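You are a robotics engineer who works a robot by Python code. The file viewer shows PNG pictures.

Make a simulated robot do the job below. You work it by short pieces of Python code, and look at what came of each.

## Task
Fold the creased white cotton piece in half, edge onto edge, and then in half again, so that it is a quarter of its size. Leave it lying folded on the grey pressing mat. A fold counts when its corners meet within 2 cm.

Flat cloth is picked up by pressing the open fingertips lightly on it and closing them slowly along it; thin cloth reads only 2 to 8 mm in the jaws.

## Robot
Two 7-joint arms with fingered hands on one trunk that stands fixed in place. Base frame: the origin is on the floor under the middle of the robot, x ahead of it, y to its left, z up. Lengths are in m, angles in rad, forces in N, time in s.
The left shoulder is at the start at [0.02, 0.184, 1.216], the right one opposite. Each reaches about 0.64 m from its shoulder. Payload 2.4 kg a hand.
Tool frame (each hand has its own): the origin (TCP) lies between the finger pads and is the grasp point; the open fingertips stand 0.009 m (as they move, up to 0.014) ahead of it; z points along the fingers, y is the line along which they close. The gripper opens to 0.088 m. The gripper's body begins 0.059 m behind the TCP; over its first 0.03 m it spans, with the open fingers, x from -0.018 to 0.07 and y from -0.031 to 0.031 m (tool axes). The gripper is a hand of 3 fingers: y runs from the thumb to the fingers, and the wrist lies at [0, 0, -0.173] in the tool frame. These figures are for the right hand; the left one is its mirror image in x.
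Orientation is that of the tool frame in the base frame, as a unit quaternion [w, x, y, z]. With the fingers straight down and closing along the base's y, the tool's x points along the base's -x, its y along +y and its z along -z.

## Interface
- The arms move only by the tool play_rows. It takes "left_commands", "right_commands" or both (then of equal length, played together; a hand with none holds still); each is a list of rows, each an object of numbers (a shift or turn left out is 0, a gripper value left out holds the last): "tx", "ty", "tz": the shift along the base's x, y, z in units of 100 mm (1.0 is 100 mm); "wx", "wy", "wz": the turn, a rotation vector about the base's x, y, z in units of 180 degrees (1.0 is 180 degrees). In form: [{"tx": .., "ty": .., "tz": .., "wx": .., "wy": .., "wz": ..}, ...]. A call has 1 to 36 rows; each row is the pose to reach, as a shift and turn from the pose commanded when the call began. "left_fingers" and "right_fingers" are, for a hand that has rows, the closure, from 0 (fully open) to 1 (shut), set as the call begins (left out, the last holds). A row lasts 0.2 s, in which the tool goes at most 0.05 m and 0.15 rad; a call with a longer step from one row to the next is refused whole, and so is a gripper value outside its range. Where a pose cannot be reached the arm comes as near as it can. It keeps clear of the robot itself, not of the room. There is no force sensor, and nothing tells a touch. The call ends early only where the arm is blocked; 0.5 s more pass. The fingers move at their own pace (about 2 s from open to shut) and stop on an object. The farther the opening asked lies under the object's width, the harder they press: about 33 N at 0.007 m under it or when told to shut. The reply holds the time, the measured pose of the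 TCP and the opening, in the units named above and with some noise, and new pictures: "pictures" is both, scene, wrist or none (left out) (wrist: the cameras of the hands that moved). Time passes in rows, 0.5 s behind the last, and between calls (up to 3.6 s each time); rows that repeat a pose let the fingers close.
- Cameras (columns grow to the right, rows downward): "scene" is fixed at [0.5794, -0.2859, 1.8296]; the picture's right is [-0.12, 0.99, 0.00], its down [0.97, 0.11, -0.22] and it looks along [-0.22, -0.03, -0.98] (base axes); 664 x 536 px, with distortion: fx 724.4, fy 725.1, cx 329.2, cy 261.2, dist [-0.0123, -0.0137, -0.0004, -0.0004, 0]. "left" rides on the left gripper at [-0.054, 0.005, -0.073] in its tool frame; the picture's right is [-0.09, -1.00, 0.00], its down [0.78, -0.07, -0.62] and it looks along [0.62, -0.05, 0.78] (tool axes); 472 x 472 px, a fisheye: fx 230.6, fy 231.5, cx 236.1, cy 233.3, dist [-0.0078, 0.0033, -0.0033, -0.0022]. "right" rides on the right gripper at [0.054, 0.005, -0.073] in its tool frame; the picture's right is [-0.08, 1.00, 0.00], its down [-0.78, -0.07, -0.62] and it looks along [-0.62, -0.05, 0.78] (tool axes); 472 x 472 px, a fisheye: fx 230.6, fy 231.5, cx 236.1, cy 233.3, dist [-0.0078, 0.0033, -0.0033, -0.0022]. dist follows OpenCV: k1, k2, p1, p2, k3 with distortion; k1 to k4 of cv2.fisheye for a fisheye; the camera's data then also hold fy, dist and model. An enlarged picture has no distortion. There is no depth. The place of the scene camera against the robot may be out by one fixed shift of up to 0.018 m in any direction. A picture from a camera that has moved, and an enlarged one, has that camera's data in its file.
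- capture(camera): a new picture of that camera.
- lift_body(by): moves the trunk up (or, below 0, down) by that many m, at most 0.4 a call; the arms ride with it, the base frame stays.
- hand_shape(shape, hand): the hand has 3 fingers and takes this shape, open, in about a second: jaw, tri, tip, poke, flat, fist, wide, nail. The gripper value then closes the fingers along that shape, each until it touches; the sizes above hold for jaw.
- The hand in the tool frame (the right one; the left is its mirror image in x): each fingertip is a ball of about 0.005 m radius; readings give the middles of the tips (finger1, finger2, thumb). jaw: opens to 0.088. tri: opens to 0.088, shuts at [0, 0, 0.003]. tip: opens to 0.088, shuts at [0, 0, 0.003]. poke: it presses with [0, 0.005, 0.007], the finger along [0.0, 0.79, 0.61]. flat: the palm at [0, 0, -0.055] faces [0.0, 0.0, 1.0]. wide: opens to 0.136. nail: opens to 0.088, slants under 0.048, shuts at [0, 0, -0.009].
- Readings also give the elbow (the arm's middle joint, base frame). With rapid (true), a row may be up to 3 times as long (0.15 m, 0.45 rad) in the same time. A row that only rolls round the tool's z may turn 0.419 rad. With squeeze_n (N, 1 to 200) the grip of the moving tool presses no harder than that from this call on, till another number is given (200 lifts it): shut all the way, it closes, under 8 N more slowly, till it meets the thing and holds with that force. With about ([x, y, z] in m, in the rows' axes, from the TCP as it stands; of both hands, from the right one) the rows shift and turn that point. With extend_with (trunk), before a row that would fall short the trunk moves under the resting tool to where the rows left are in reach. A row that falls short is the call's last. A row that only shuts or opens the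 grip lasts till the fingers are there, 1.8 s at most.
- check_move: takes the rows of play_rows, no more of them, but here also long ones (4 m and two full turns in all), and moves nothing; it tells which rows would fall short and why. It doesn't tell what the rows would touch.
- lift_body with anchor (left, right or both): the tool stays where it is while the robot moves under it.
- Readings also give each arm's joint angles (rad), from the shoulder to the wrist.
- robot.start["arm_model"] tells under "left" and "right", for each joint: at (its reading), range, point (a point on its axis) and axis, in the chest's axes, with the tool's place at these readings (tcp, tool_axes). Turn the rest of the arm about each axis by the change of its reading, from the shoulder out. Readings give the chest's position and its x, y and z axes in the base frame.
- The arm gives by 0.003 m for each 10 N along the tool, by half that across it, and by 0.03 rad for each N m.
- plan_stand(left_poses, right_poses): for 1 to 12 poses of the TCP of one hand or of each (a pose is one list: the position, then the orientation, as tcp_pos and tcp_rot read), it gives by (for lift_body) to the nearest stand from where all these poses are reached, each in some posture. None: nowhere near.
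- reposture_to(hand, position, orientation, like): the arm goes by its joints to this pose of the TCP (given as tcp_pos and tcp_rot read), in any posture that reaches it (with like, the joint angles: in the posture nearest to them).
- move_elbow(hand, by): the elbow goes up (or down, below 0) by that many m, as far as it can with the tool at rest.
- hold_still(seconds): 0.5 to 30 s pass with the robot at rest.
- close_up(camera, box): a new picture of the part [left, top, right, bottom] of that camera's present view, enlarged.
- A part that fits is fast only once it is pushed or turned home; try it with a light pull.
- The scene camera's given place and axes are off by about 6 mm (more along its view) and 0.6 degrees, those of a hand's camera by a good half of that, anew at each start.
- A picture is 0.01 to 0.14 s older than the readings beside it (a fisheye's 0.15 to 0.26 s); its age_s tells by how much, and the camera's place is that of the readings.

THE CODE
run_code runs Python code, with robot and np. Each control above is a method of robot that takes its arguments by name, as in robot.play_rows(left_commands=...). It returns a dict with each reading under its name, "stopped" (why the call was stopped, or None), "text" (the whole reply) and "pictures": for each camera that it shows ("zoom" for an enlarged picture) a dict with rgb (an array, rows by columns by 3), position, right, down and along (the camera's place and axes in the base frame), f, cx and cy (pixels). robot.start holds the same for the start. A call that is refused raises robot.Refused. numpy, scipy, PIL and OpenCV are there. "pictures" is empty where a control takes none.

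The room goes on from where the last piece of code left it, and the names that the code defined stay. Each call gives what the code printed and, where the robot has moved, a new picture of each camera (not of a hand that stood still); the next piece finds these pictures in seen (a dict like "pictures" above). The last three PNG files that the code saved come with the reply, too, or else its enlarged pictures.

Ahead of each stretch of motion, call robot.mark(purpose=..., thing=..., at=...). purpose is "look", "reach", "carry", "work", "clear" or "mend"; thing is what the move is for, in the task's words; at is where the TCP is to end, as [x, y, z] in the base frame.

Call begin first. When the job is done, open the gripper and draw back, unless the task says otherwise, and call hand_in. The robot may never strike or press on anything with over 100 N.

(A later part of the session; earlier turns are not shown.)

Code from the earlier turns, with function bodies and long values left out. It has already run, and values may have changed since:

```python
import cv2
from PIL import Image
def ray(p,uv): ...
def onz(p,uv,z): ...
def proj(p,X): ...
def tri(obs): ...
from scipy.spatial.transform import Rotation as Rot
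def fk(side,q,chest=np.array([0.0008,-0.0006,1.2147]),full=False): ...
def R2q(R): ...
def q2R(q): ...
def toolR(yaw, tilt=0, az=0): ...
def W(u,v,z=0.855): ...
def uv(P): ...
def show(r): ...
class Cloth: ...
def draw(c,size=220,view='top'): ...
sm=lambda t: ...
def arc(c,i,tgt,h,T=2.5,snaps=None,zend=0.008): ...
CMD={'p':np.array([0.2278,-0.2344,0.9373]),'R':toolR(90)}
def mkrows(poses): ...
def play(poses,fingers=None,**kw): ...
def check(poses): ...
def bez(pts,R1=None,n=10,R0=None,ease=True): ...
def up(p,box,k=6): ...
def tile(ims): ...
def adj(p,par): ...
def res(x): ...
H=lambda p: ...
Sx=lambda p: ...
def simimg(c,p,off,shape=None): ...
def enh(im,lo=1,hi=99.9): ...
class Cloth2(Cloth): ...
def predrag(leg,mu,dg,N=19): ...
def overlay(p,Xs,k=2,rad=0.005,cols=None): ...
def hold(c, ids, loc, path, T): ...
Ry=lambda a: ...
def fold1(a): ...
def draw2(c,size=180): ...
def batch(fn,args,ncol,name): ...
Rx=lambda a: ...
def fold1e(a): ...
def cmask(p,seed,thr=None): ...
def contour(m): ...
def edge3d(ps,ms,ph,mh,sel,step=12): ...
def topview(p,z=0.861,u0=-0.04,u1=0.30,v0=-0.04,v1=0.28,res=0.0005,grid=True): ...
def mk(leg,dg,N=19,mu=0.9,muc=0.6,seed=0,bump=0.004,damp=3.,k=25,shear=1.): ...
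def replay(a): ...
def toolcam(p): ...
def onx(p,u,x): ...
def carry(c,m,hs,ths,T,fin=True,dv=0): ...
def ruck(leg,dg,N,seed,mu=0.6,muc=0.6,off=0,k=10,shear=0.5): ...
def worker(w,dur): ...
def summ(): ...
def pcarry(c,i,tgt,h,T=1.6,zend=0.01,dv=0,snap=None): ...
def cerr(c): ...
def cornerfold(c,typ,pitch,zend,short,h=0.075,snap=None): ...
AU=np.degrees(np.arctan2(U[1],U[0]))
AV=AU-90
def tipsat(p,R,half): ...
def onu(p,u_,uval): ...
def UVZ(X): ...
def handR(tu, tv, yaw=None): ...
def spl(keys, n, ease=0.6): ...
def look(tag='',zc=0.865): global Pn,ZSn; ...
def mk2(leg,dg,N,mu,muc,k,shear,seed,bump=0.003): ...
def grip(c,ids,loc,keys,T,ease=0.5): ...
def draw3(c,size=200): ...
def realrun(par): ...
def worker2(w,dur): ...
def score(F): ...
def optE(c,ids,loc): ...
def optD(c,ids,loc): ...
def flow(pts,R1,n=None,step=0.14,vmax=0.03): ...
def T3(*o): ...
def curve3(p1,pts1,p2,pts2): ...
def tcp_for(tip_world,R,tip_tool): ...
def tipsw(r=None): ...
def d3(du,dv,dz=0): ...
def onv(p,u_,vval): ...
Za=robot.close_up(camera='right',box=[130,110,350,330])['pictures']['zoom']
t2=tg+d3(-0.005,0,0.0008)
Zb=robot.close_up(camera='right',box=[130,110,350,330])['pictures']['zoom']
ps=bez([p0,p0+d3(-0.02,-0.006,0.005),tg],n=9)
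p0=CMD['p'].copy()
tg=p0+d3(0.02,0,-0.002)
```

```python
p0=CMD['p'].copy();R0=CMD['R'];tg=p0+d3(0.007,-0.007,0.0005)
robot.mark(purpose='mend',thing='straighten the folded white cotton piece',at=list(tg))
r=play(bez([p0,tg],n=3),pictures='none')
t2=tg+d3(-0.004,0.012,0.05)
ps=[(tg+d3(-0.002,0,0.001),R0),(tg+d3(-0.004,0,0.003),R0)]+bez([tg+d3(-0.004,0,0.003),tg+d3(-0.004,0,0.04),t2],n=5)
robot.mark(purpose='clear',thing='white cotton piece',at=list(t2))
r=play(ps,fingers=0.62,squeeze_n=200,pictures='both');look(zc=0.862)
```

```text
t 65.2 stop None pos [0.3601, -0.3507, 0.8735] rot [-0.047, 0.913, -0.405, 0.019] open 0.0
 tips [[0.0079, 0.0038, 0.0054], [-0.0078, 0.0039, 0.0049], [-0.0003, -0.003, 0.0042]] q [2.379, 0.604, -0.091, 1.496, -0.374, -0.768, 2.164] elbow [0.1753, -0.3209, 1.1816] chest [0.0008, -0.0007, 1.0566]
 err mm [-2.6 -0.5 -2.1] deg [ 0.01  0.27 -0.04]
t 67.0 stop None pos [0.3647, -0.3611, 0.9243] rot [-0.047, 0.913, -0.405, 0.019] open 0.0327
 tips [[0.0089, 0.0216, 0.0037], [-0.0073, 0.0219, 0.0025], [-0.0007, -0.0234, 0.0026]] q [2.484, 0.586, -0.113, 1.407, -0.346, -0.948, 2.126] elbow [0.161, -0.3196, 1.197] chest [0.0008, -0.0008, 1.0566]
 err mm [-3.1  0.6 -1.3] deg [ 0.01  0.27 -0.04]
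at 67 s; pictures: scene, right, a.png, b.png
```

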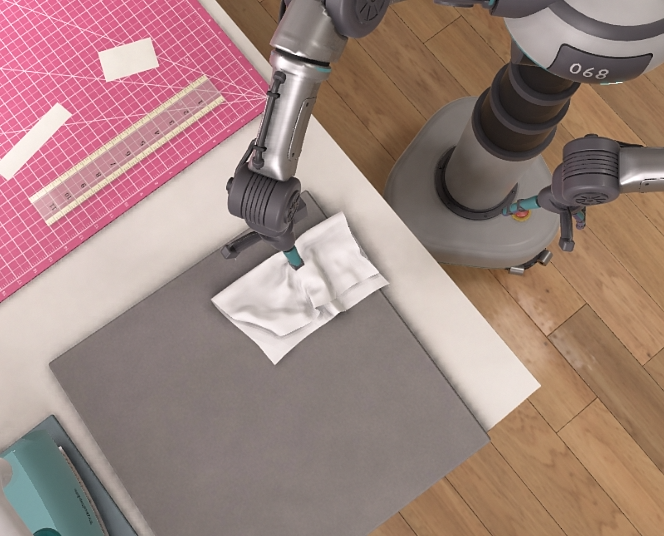

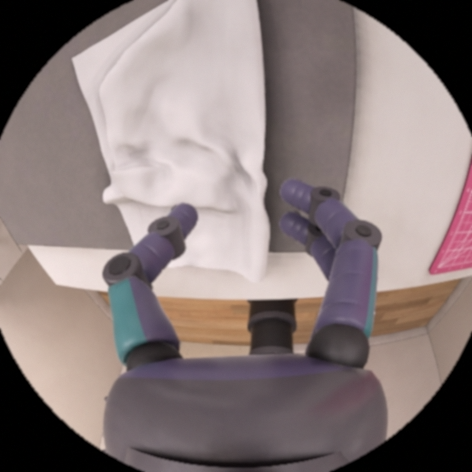

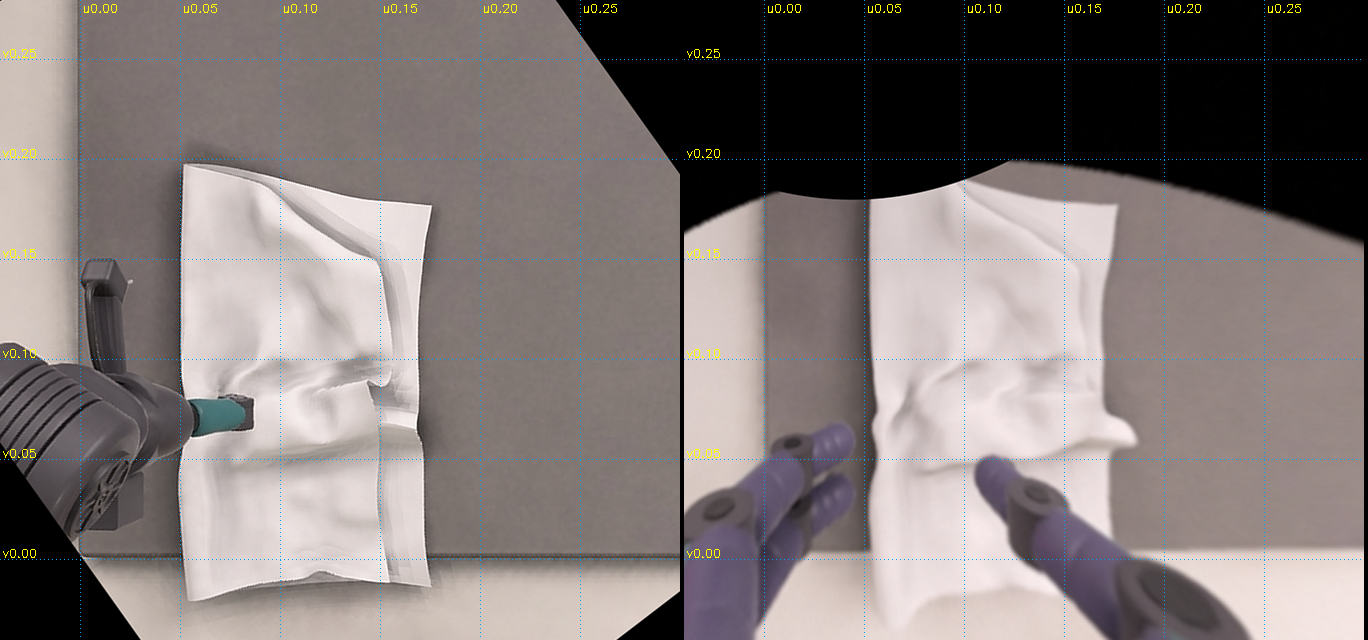

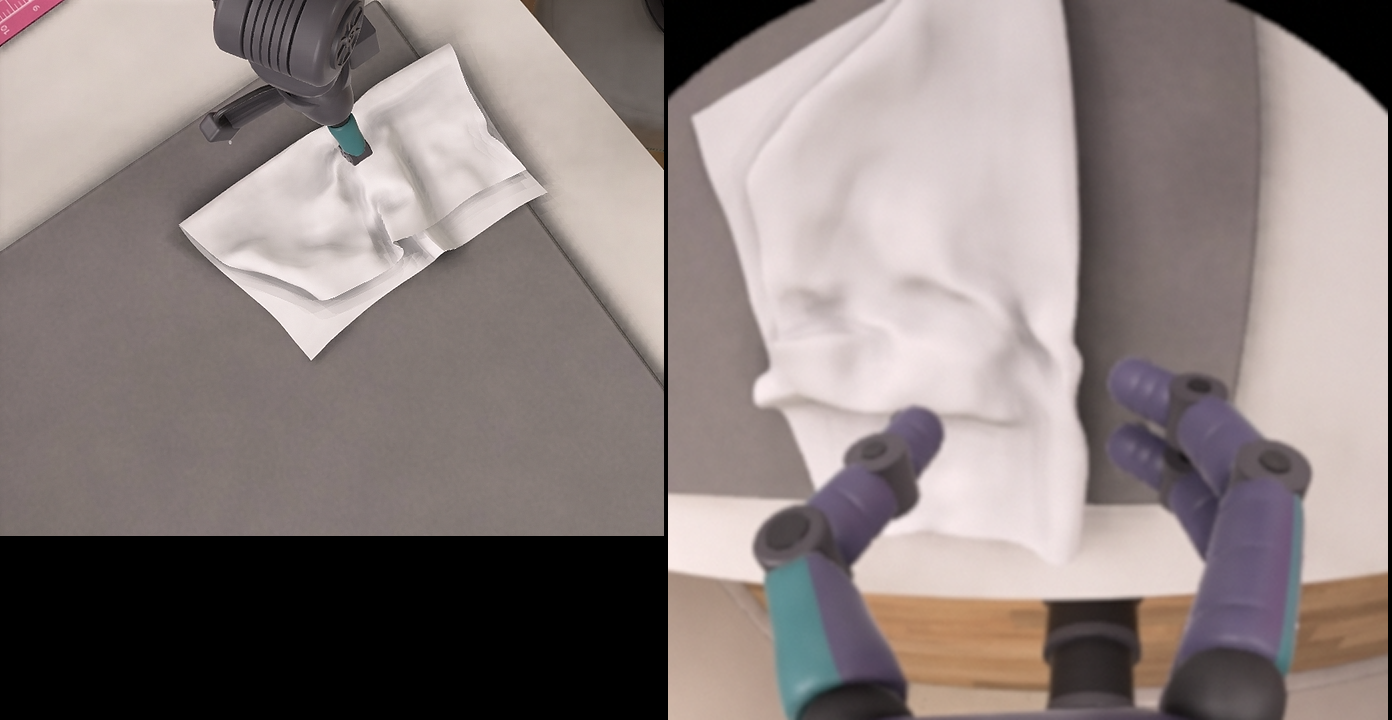

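```python
ZS22=ZSn;P22=Pn
Z22=robot.close_up(camera='right',box=[55,10,185,140])['pictures']['zoom'];ZS22b=robot.close_up(camera='scene',box=[225,290,335,378])['pictures']['zoom']
Image.fromarray(tile([cv2.resize(Z22['rgb'],None,fx=1.5,fy=1.5,interpolation=cv2.INTER_CUBIC),ZS22b['rgb']])).save('a.png')
```

```text
at 67 s; pictures: a.png
```

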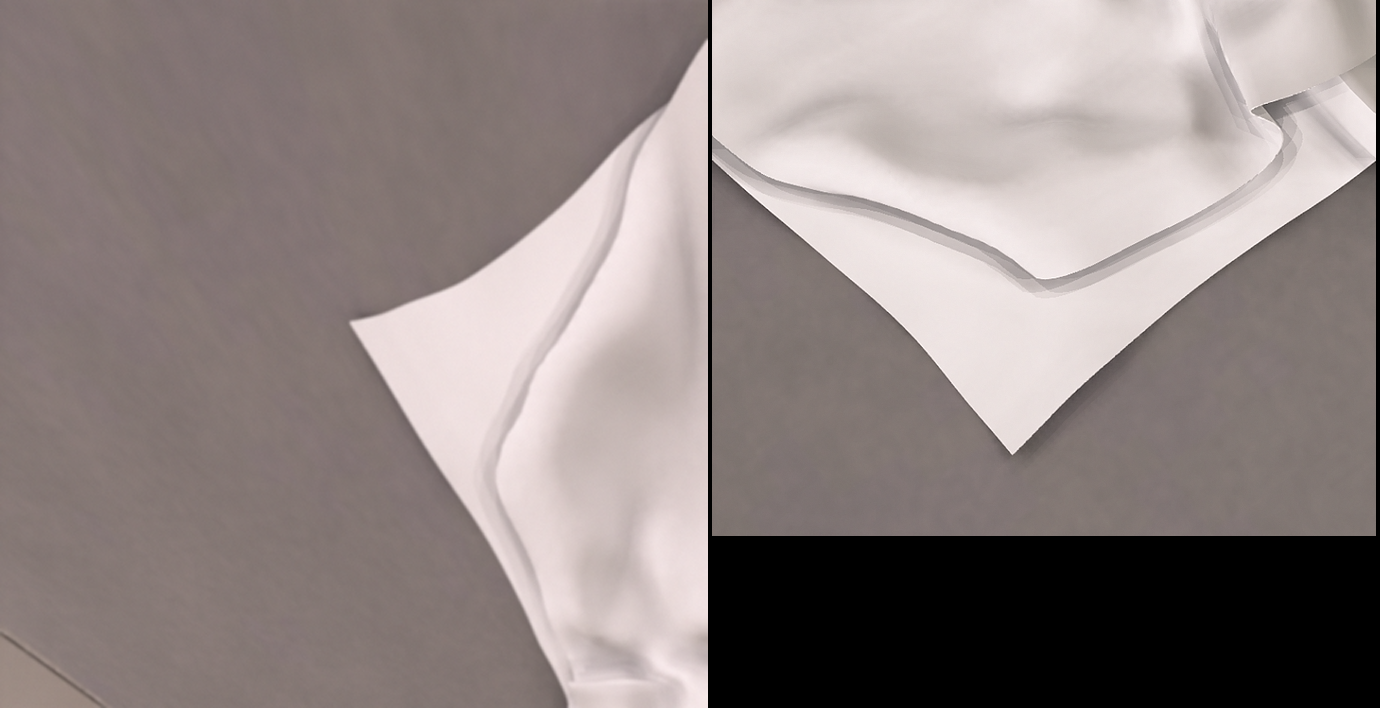

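```python
print('D',T3((H(Z22),(496/1.5,470/1.5)),(Sx(ZS22b),(331,279))),'C',T3((H(Z22),(349/1.5,321/1.5)),(Sx(ZS22b),(300,455))))
Rg=handR(13,30,AU-180)@np.eye(3)
def handR(tu,tv,yaw=None):
    R=toolR(AU if yaw is None else yaw,tu,AU);ax=np.array([np.sin(np.radians(AV)),-np.cos(np.radians(AV)),0])
    return Rot.from_rotvec(ax*np.radians(tv)).as_matrix()@R
f2=np.array([-0.008,0.0275,0.003])
tg=tcp_for(W(0.142,0.142,0.893),Rg,f2);print(UVZ(tipsat(tg,Rg,0.0275)).round(4))
ps=flow([CMD['p'],(CMD['p']+tg)/2+[0,0,0.012],tg],Rg)
check(ps+[(tcp_for(W(0.172,0.192,0.869),Rg,f2),Rg)])
robot.mark(purpose='reach',thing='far upper corner of the white cotton piece',at=list(tg))
r=play(ps,fingers=0.5,pictures='both');print(UVZ(tipsw()).round(4));look(zc=0.865)
Z23=robot.close_up(camera='right',box=[210,110,390,290])['pictures']['zoom'];ZS23=robot.close_up(camera='scene',box=[225,290,335,378])['pictures']['zoom']
Image.fromarray(tile([cv2.resize(Z23['rgb'],None,fx=1.5,fy=1.5,interpolation=cv2.INTER_CUBIC),ZS23['rgb']])).save('b.png')
```

```text
D ([0.149, 0.1478, 0.8698], [1.5, 1.5]) C ([0.176, 0.177, 0.8623], [0.0, 0.0])
[[0.142  0.1559 0.901 ]
 [0.142  0.142  0.893 ]
 [0.1956 0.1427 0.9077]]
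every row is in reach
right fingertips at the last pose, as now bent (base frame): [[0.533, -0.379, 0.877], [0.523, -0.368, 0.87], [0.557, -0.34, 0.883]]
t 68.6 stop None pos [0.4871, -0.3385, 0.9052] rot [0.003, 0.89, -0.362, 0.278] open 0.0431
 tips [[0.008, 0.027, 0.0037], [-0.0082, 0.0267, 0.003], [-0.0005, -0.0274, 0.0028]] q [2.21, 0.304, -0.098, 1.295, -0.41, -0.344, 2.36] elbow [0.2163, -0.2606, 1.1736] chest [0.0004, -0.0005, 1.0559]
 err mm [0.4 0.9 0.3] deg [0.18 0.12 0.07]
[[0.1435 0.1557 0.9008]
 [0.1437 0.1413 0.8934]
 [0.1963 0.1418 0.908 ]]
at 69 s; pictures: scene, right, a.png, b.png
```

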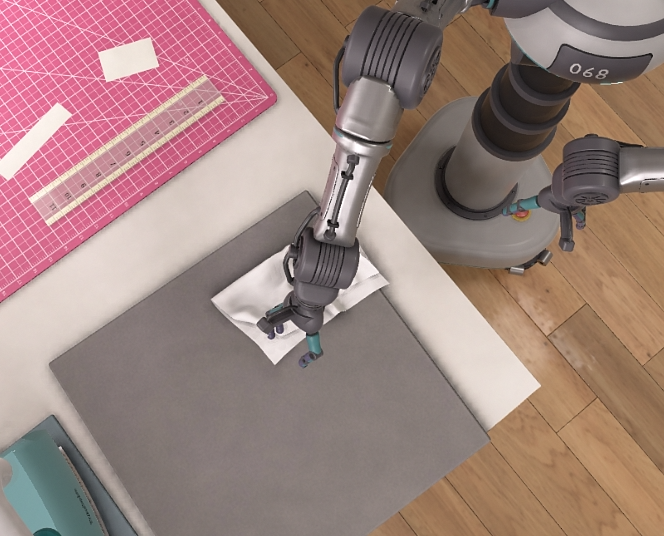

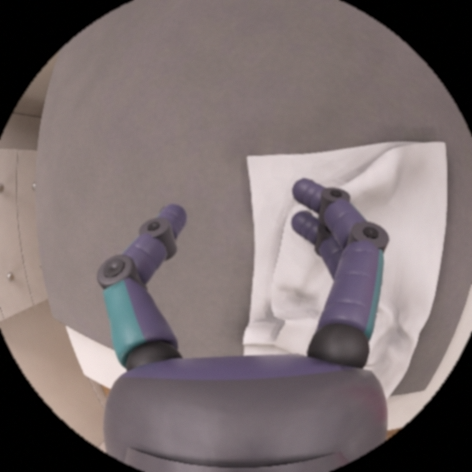

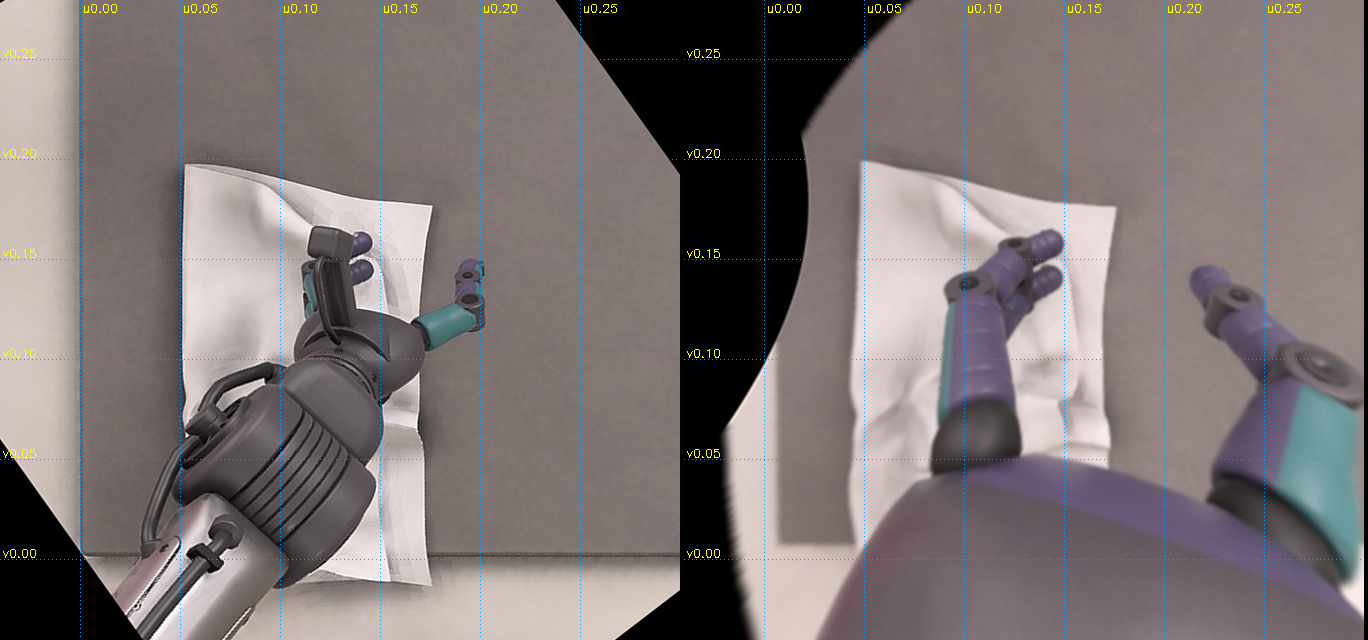

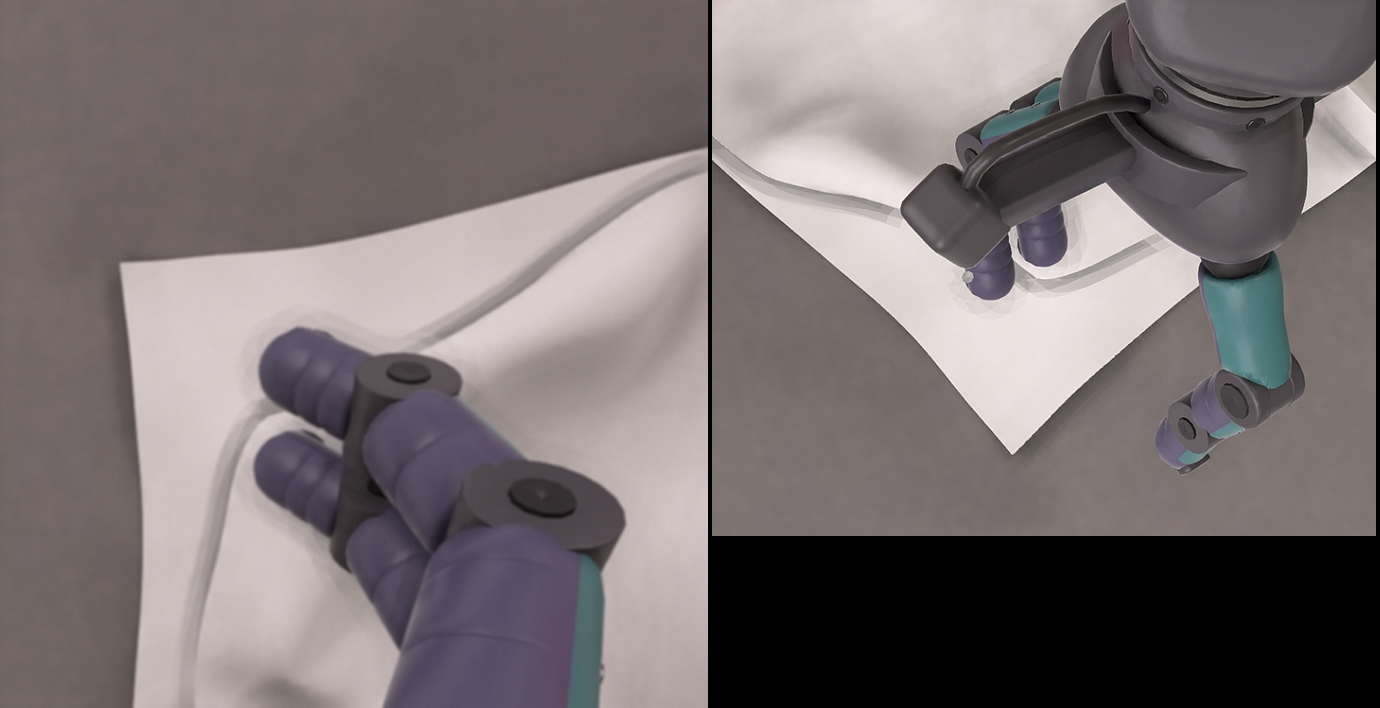

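```python
p0=CMD['p'].copy();R0=CMD['R'];p1=p0+d3(0.0005,0.001,-0.0248);tg=p1+d3(0.026,0.029,0)
ps=bez([p0,p1],n=4)+bez([p1,tg],n=6)
robot.mark(purpose='work',thing='draw the far corner of the white cotton piece onto its partner',at=list(tg))
r=play(ps,pictures='both');print(UVZ(tipsw()).round(4));look(zc=0.863)
Z24=robot.close_up(camera='right',box=[210,110,390,290])['pictures']['zoom'];ZS24=robot.close_up(camera='scene',box=[225,300,335,388])['pictures']['zoom']
Image.fromarray(tile([cv2.resize(Z24['rgb'],None,fx=1.5,fy=1.5,interpolation=cv2.INTER_CUBIC),ZS24['rgb']])).save('b.png')
```

```text
t 71.1 stop None pos [0.524, -0.3434, 0.8807] rot [0.004, 0.89, -0.362, 0.277] open 0.0431
 tips [[0.008, 0.027, 0.0037], [-0.0082, 0.0267, 0.003], [-0.0005, -0.0274, 0.0028]] q [1.944, 0.325, 0.021, 0.883, -0.36, -0.504, 2.274] elbow [0.2418, -0.2599, 1.1141] chest [0.0003, -0.0003, 1.0559]
 err mm [-2.5  0.4  0.6] deg [0.12 0.26 0.03]
[[0.1676 0.1841 0.8763]
 [0.1677 0.1697 0.8689]
 [0.2204 0.1702 0.8834]]
at 71 s; pictures: scene, right, a.png, b.png
```

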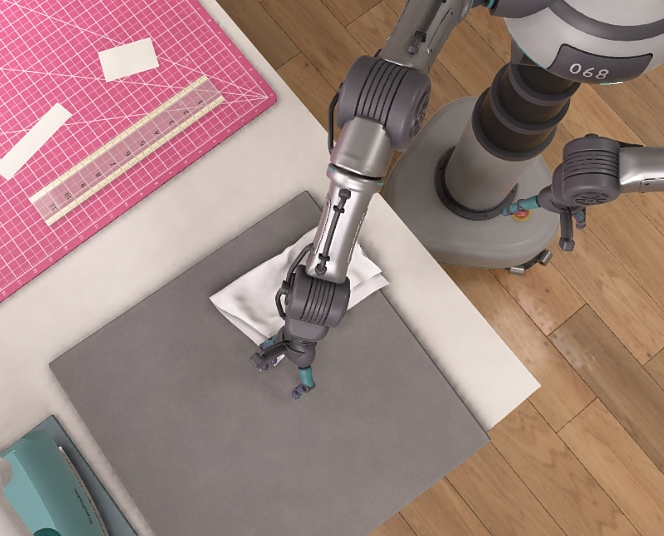

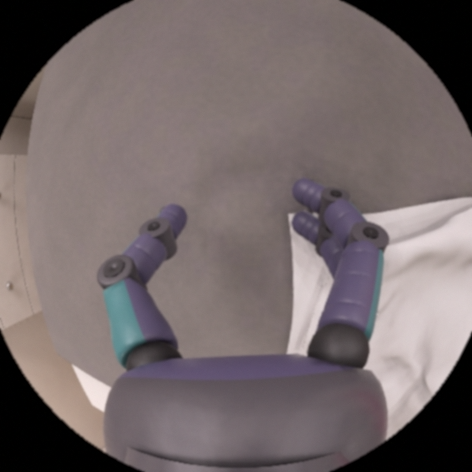

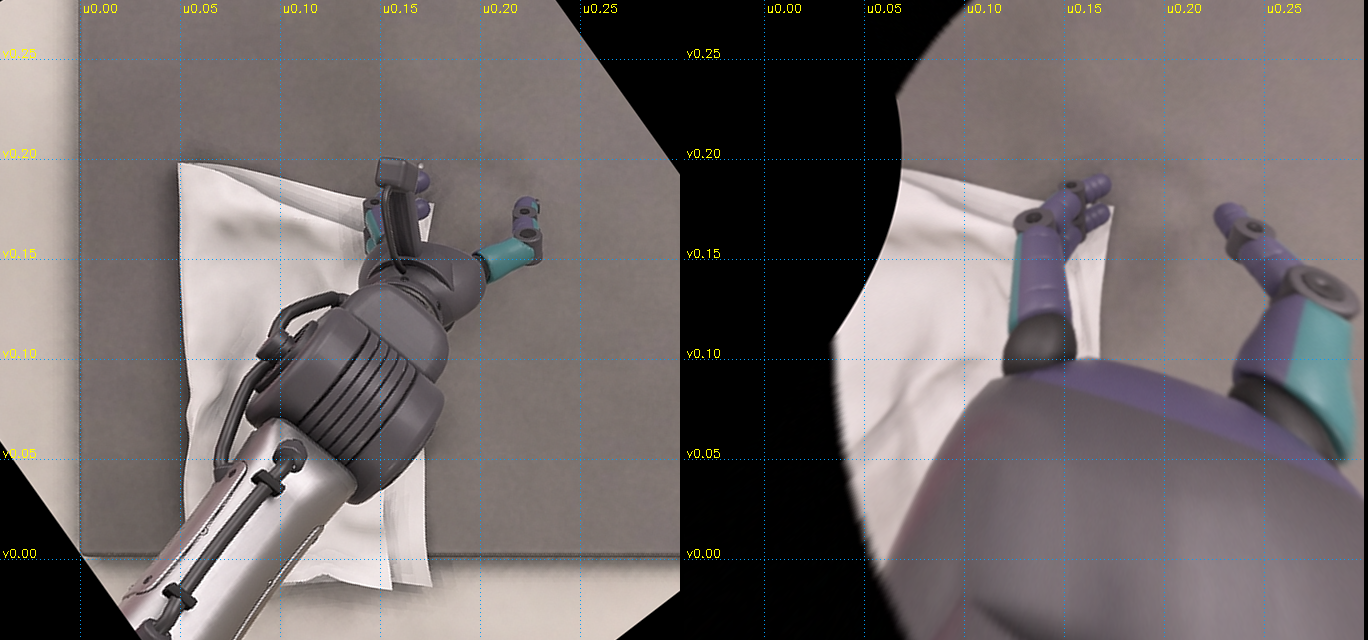

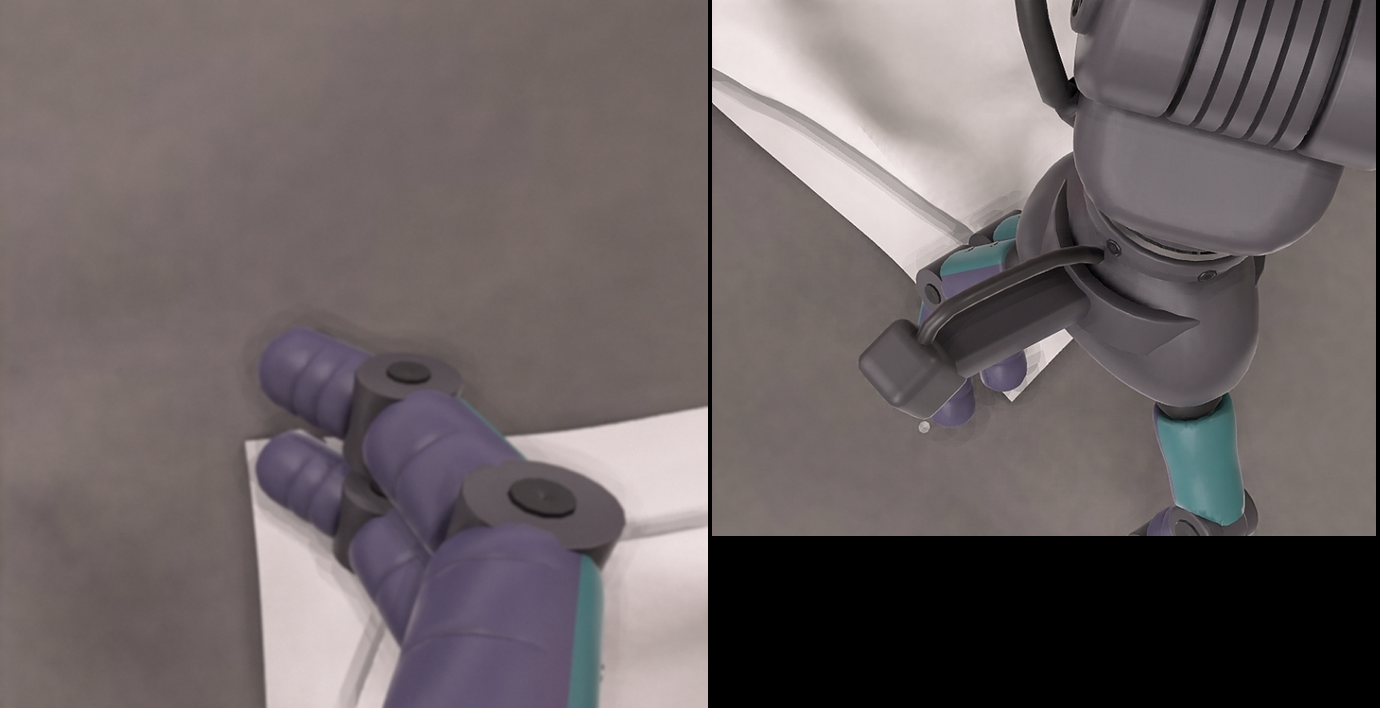

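```python
print(UVZ(onz(H(Z24),np.array([(350,700),(365,655),(390,610),(625,532),(700,524)])/1.5,0.869)).round(4))
print(UVZ(onz(Sx(ZS24),[(60,100),(110,122),(180,175),(262,232)],0.869)).round(4))
Image.fromarray(tile([up(Pn,(270,170,472,372),4)])).save('a.png')
```

```text
[[0.157  0.1404 0.869 ]
 [0.1557 0.1474 0.869 ]
 [0.1531 0.1543 0.869 ]
 [0.1267 0.1678 0.869 ]
 [0.1188 0.1695 0.869 ]]
[[0.0919 0.1834 0.869 ]
 [0.1024 0.1771 0.869 ]
 [0.1213 0.1711 0.869 ]
 [0.1423 0.1634 0.869 ]]
at 71 s; pictures: a.png
```

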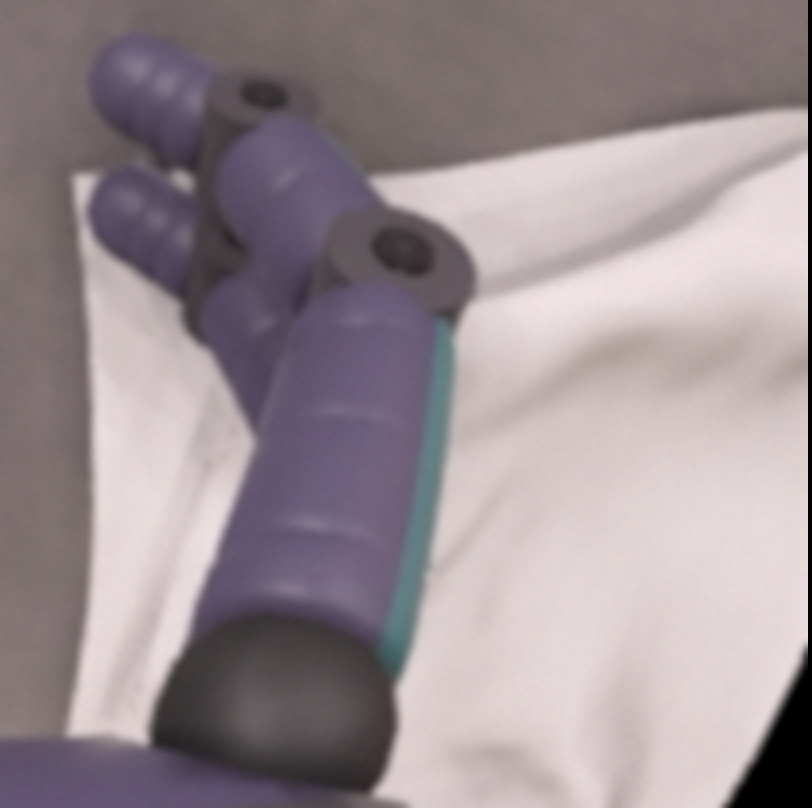

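```python
p0=CMD['p'].copy();tg=p0+d3(-0.029,-0.020,0.017)
robot.mark(purpose='mend',thing='far upper corner of the white cotton piece',at=list(tg))
r=play(bez([p0,p0+d3(0,0,0.02),tg+d3(0.008,0.005,0.004),tg],n=5),pictures='both');print(UVZ(tipsw()).round(4));look(zc=0.868)
Z25=robot.close_up(camera='right',box=[210,130,390,310])['pictures']['zoom'];ZS25=robot.close_up(camera='scene',box=[225,290,335,378])['pictures']['zoom']
Image.fromarray(tile([cv2.resize(Z25['rgb'],None,fx=1.5,fy=1.5,interpolation=cv2.INTER_CUBIC),ZS25['rgb']])).save('b.png')
```

```text
t 72.6 stop None pos [0.4894, -0.3477, 0.8949] rot [0.003, 0.89, -0.362, 0.277] open 0.0432
 tips [[0.008, 0.027, 0.0037], [-0.0082, 0.0267, 0.003], [0.0004, -0.0277, 0.0031]] q [2.164, 0.33, -0.093, 1.244, -0.382, -0.346, 2.311] elbow [0.2194, -0.2652, 1.1612] chest [0.0004, -0.0004, 1.0559]
 err mm [-2.2  0.8 -2.2] deg [0.22 0.22 0.07]
[[0.1391 0.1641 0.8905]
 [0.1392 0.1496 0.8831]
 [0.1922 0.151  0.8979]]
at 73 s; pictures: scene, right, a.png, b.png
```

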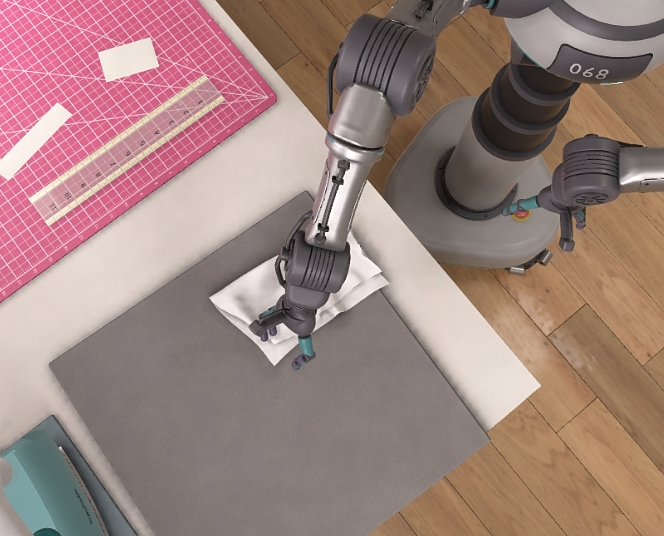

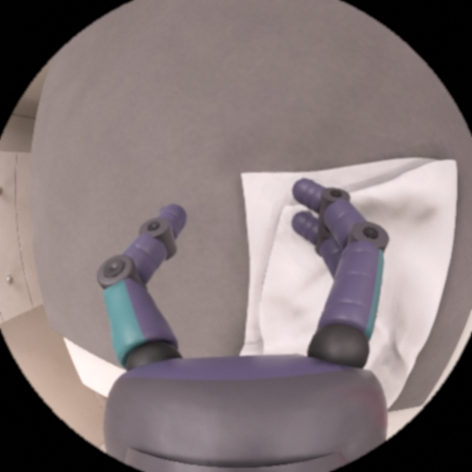

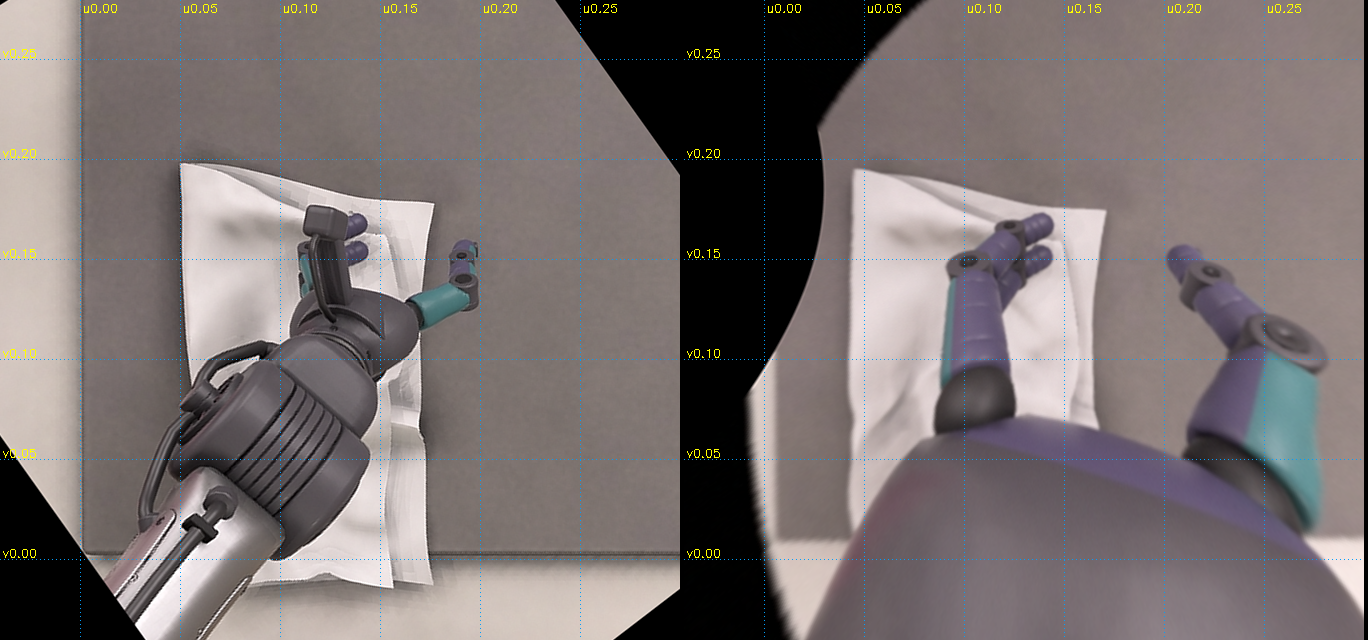

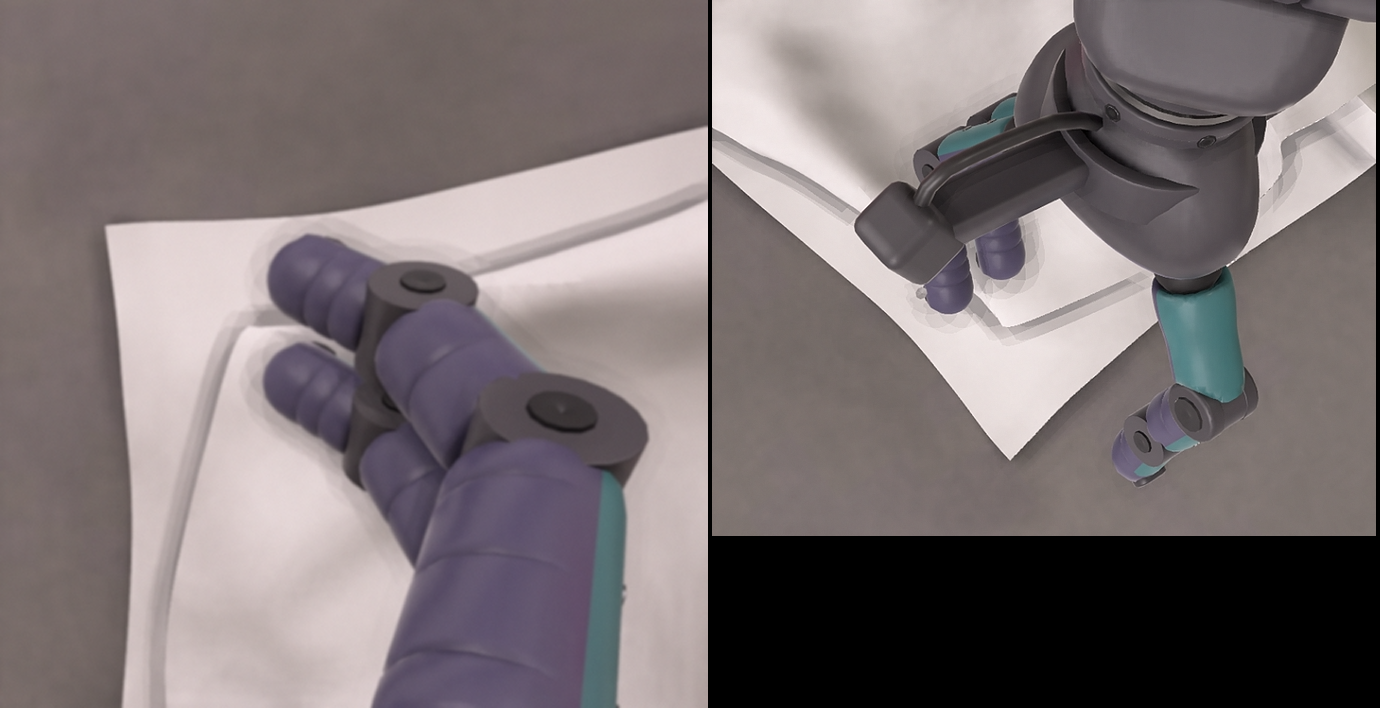

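```python
p0=CMD['p'].copy();R0=CMD['R'];p1=p0+d3(0.0043,0.0034,-0.0190);tg=p1+d3(0.024,0.018,0)
robot.mark(purpose='work',thing='draw the far corner of the white cotton piece onto its partner',at=list(tg))
r=play(bez([p0,p0+d3(0.0043,0.0034,-0.006),p1],n=4)+bez([p1,tg],n=6),pictures='both');print(UVZ(tipsw()).round(4));look(zc=0.863)
Z26=robot.close_up(camera='right',box=[210,130,390,310])['pictures']['zoom'];ZS26=robot.close_up(camera='scene',box=[225,300,335,388])['pictures']['zoom']
Image.fromarray(tile([cv2.resize(Z26['rgb'],None,fx=1.5,fy=1.5,interpolation=cv2.INTER_CUBIC),ZS26['rgb']])).save('b.png')
```

```text
t 75.0 stop None pos [0.5228, -0.345, 0.88] rot [0.006, 0.89, -0.362, 0.277] open 0.0436
 tips [[0.008, 0.027, 0.0037], [-0.0076, 0.0281, 0.0045], [0.0004, -0.0277, 0.0031]] q [1.937, 0.318, 0.007, 0.869, -0.333, -0.511, 2.26] elbow [0.2421, -0.2591, 1.1128] chest [0.0001, -0.0002, 1.0562]
 err mm [-4.1  0.3  1.9] deg [-0.08  0.34 -0.03]
[[0.1656 0.1845 0.8757]
 [0.1646 0.1715 0.8671]
 [0.2188 0.1715 0.8828]]
at 75 s; pictures: scene, right, a.png, b.png
```

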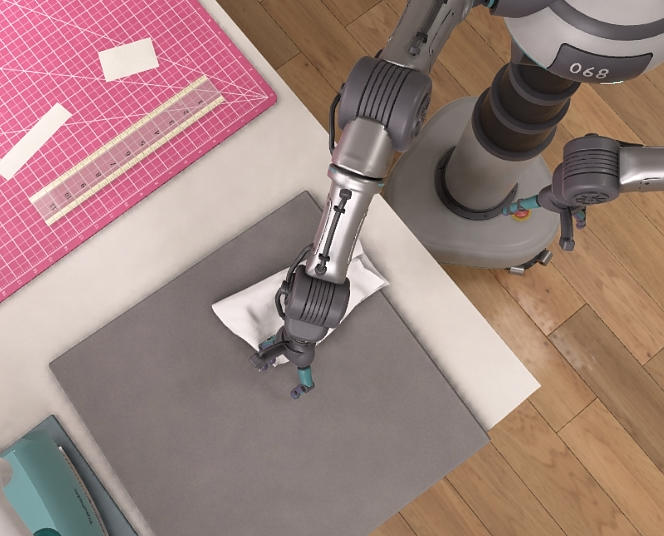

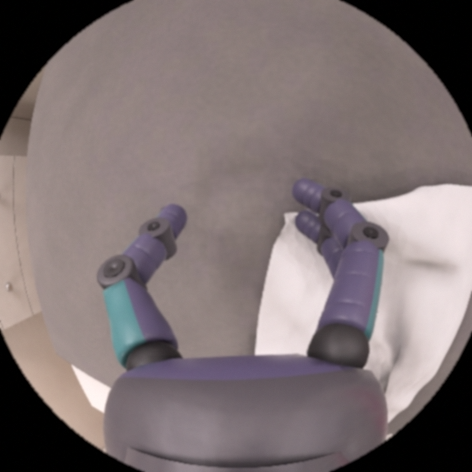

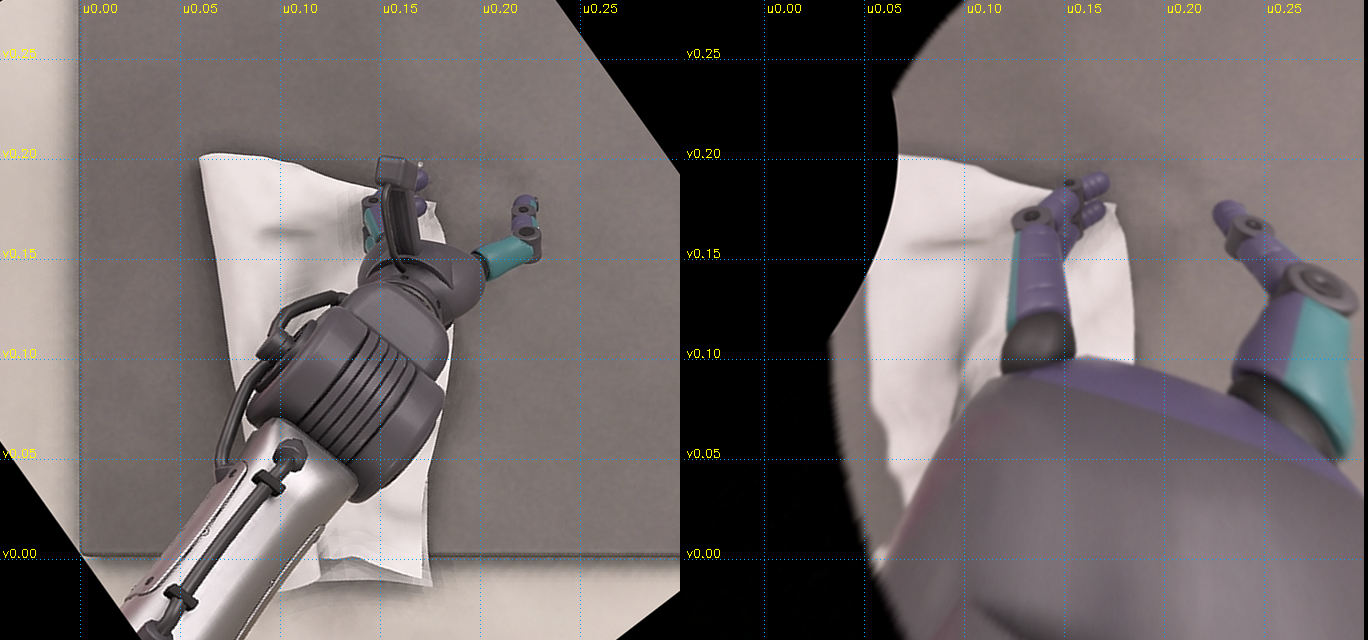

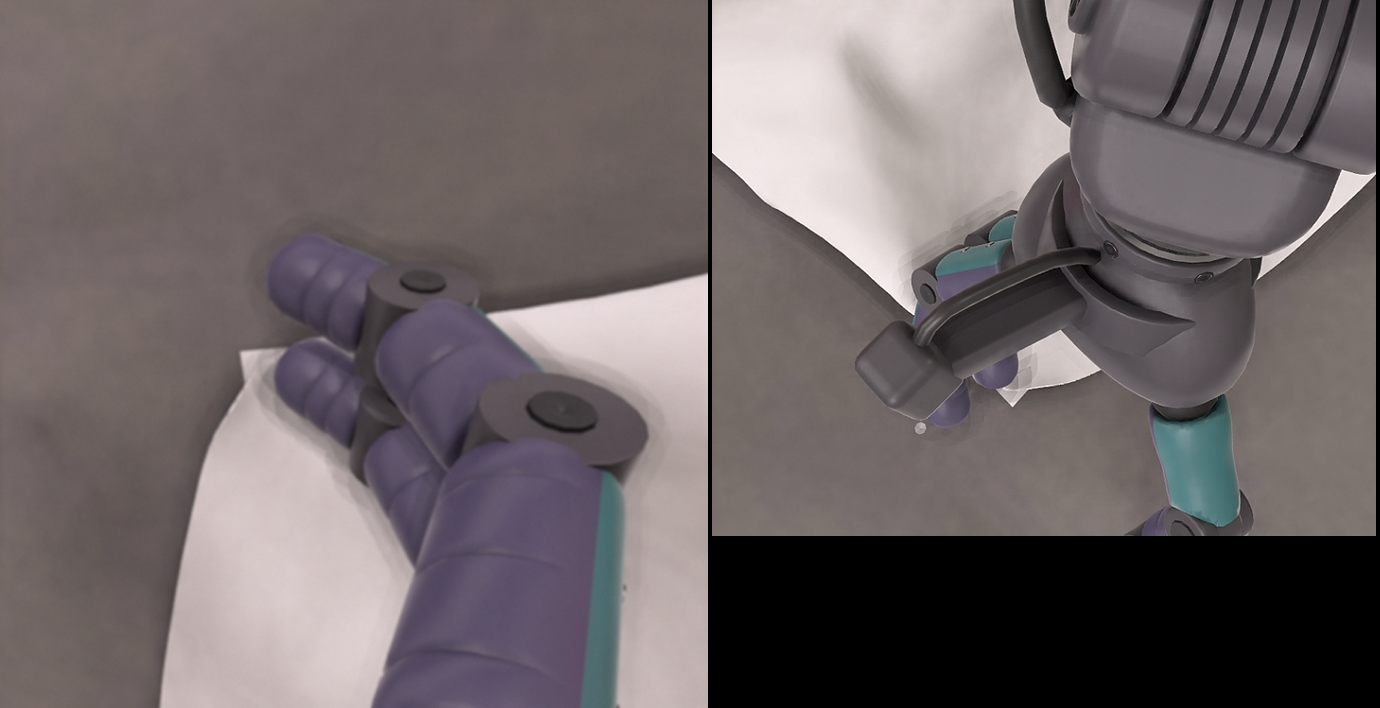

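```python
p0=CMD['p'].copy();R0=CMD['R'];Rg=toolR(-45,38,-45);tg=W(0.148,-0.022,0.90)
lift=[(p0+d3(0,0,0.005),R0),(p0+d3(-0.001,-0.002,0.018),R0)]
save=dict(CMD);CMD['p']=lift[-1][0];ps=flow([lift[-1][0],W(0.19,0.15,0.945),W(0.16,0.0,0.95),tg],Rg);CMD.update(save);ps=lift+ps;print(len(ps))
print([tipsat(p,R,0.0275)[:,2].min().round(3).item() for p,R in ps]);rr=check(ps)
robot.mark(purpose='reach',thing='near end of the folded white cotton piece',at=list(tg))
r=play(ps,fingers=0.64,pictures='both');print(UVZ(tipsw()).round(4));look(zc=0.863)
```

```text
17
[0.871, 0.884, 0.891, 0.899, 0.908, 0.916, 0.922, 0.924, 0.924, 0.923, 0.919, 0.914, 0.908, 0.901, 0.894, 0.887, 0.881]
every row is in reach
right fingertips at the last pose, as now bent (base frame): [[0.381, -0.241, 0.913], [0.37, -0.253, 0.914], [0.344, -0.215, 0.88]]
t 79.0 stop None pos [0.358, -0.2309, 0.8997] rot [0.301, 0.873, 0.362, 0.123] open 0.0315
 tips [[0.0084, 0.0215, 0.0033], [-0.0076, 0.0211, 0.0034], [0.0003, -0.022, 0.0028]] q [2.503, -0.414, -0.133, 2.15, -1.798, -0.143, 2.782] elbow [0.1736, -0.0921, 1.2189] chest [0.0008, -0.0009, 1.0569]
 err mm [-2.1 -1.2 -0.3] deg [-0.11  0.15 -0.02]
[[ 0.155  -0.0039  0.9103]
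 [ 0.139  -0.0034  0.91  ]
 [ 0.1452 -0.0381  0.884 ]]
at 79 s; pictures: scene, right, a.png, b.png
```

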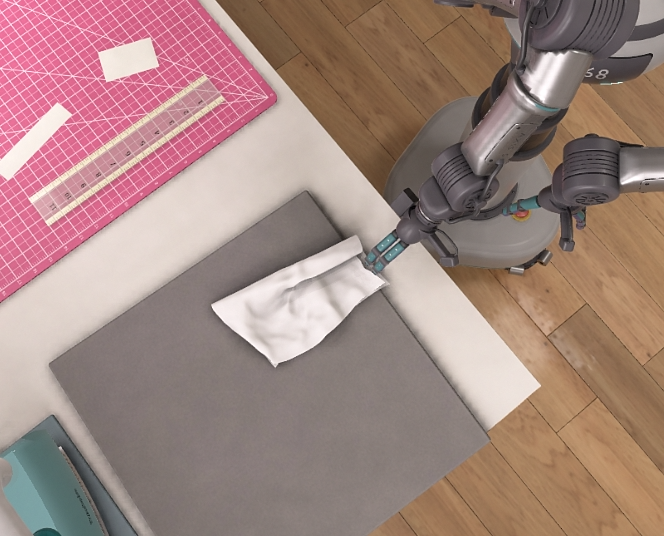

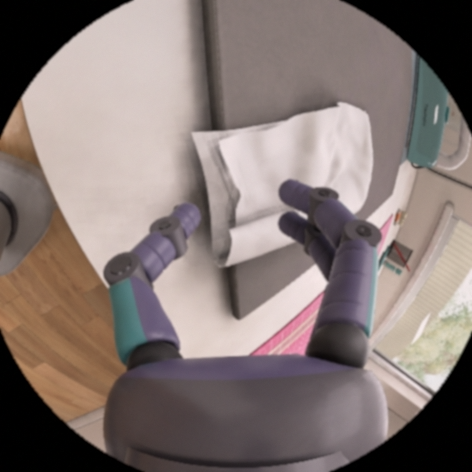

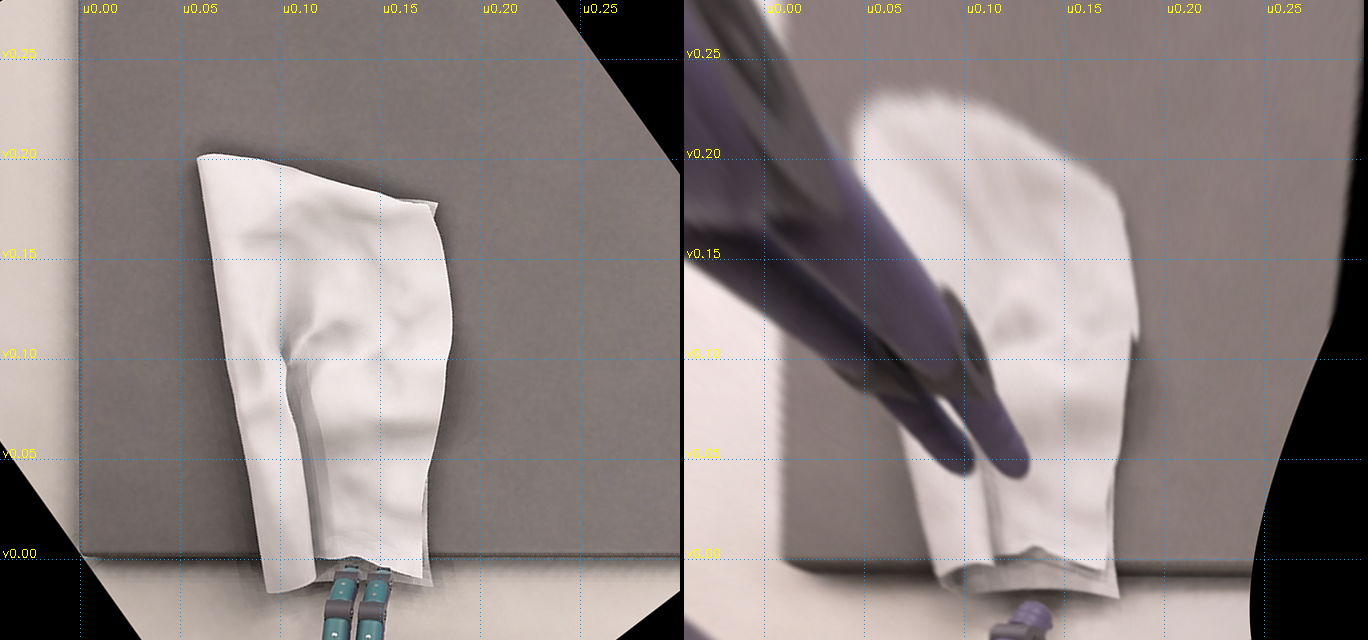

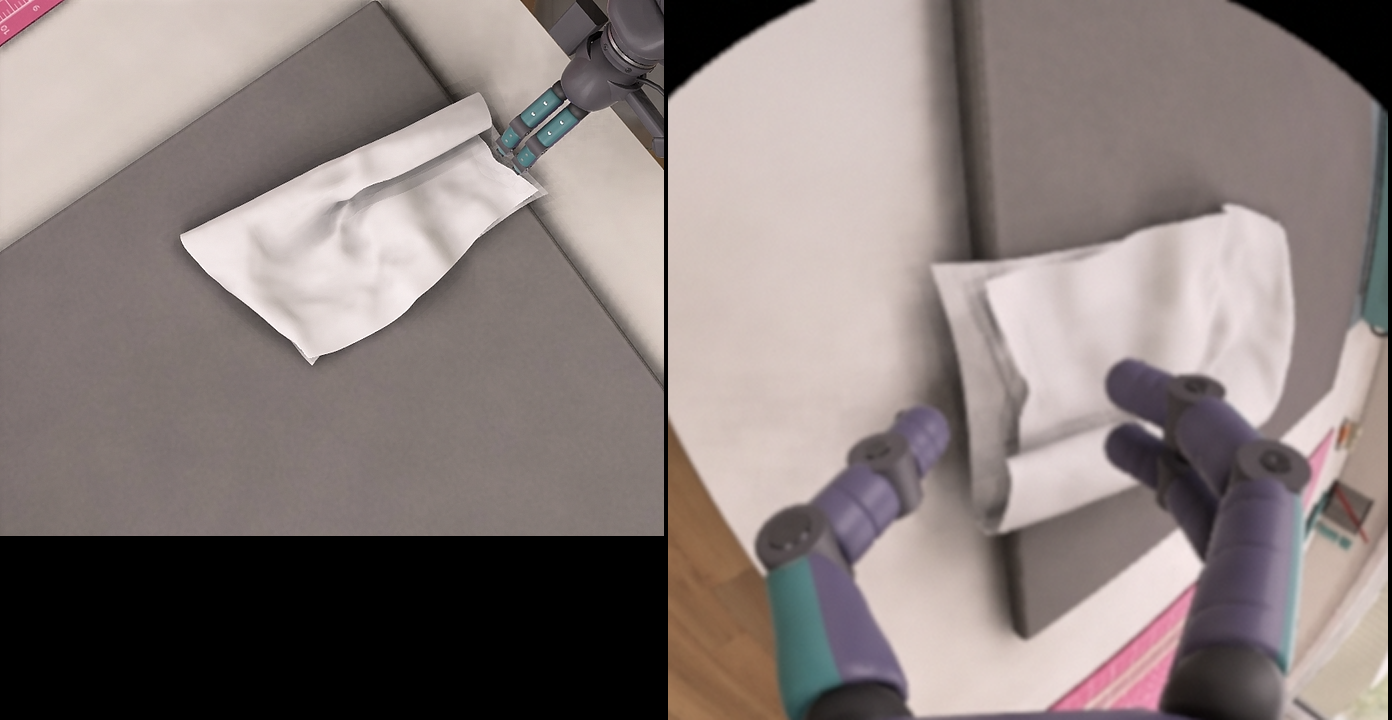

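```python
ZS27=ZSn;P27=Pn
Z27=robot.close_up(camera='right',box=[170,110,330,280])['pictures']['zoom'];ZS27b=robot.close_up(camera='scene',box=[305,220,410,305])['pictures']['zoom']
Image.fromarray(tile([cv2.resize(Z27['rgb'],None,fx=1.6,fy=1.6,interpolation=cv2.INTER_CUBIC),ZS27b['rgb']])).save('a.png')
```

```text
at 79 s; pictures: a.png
```

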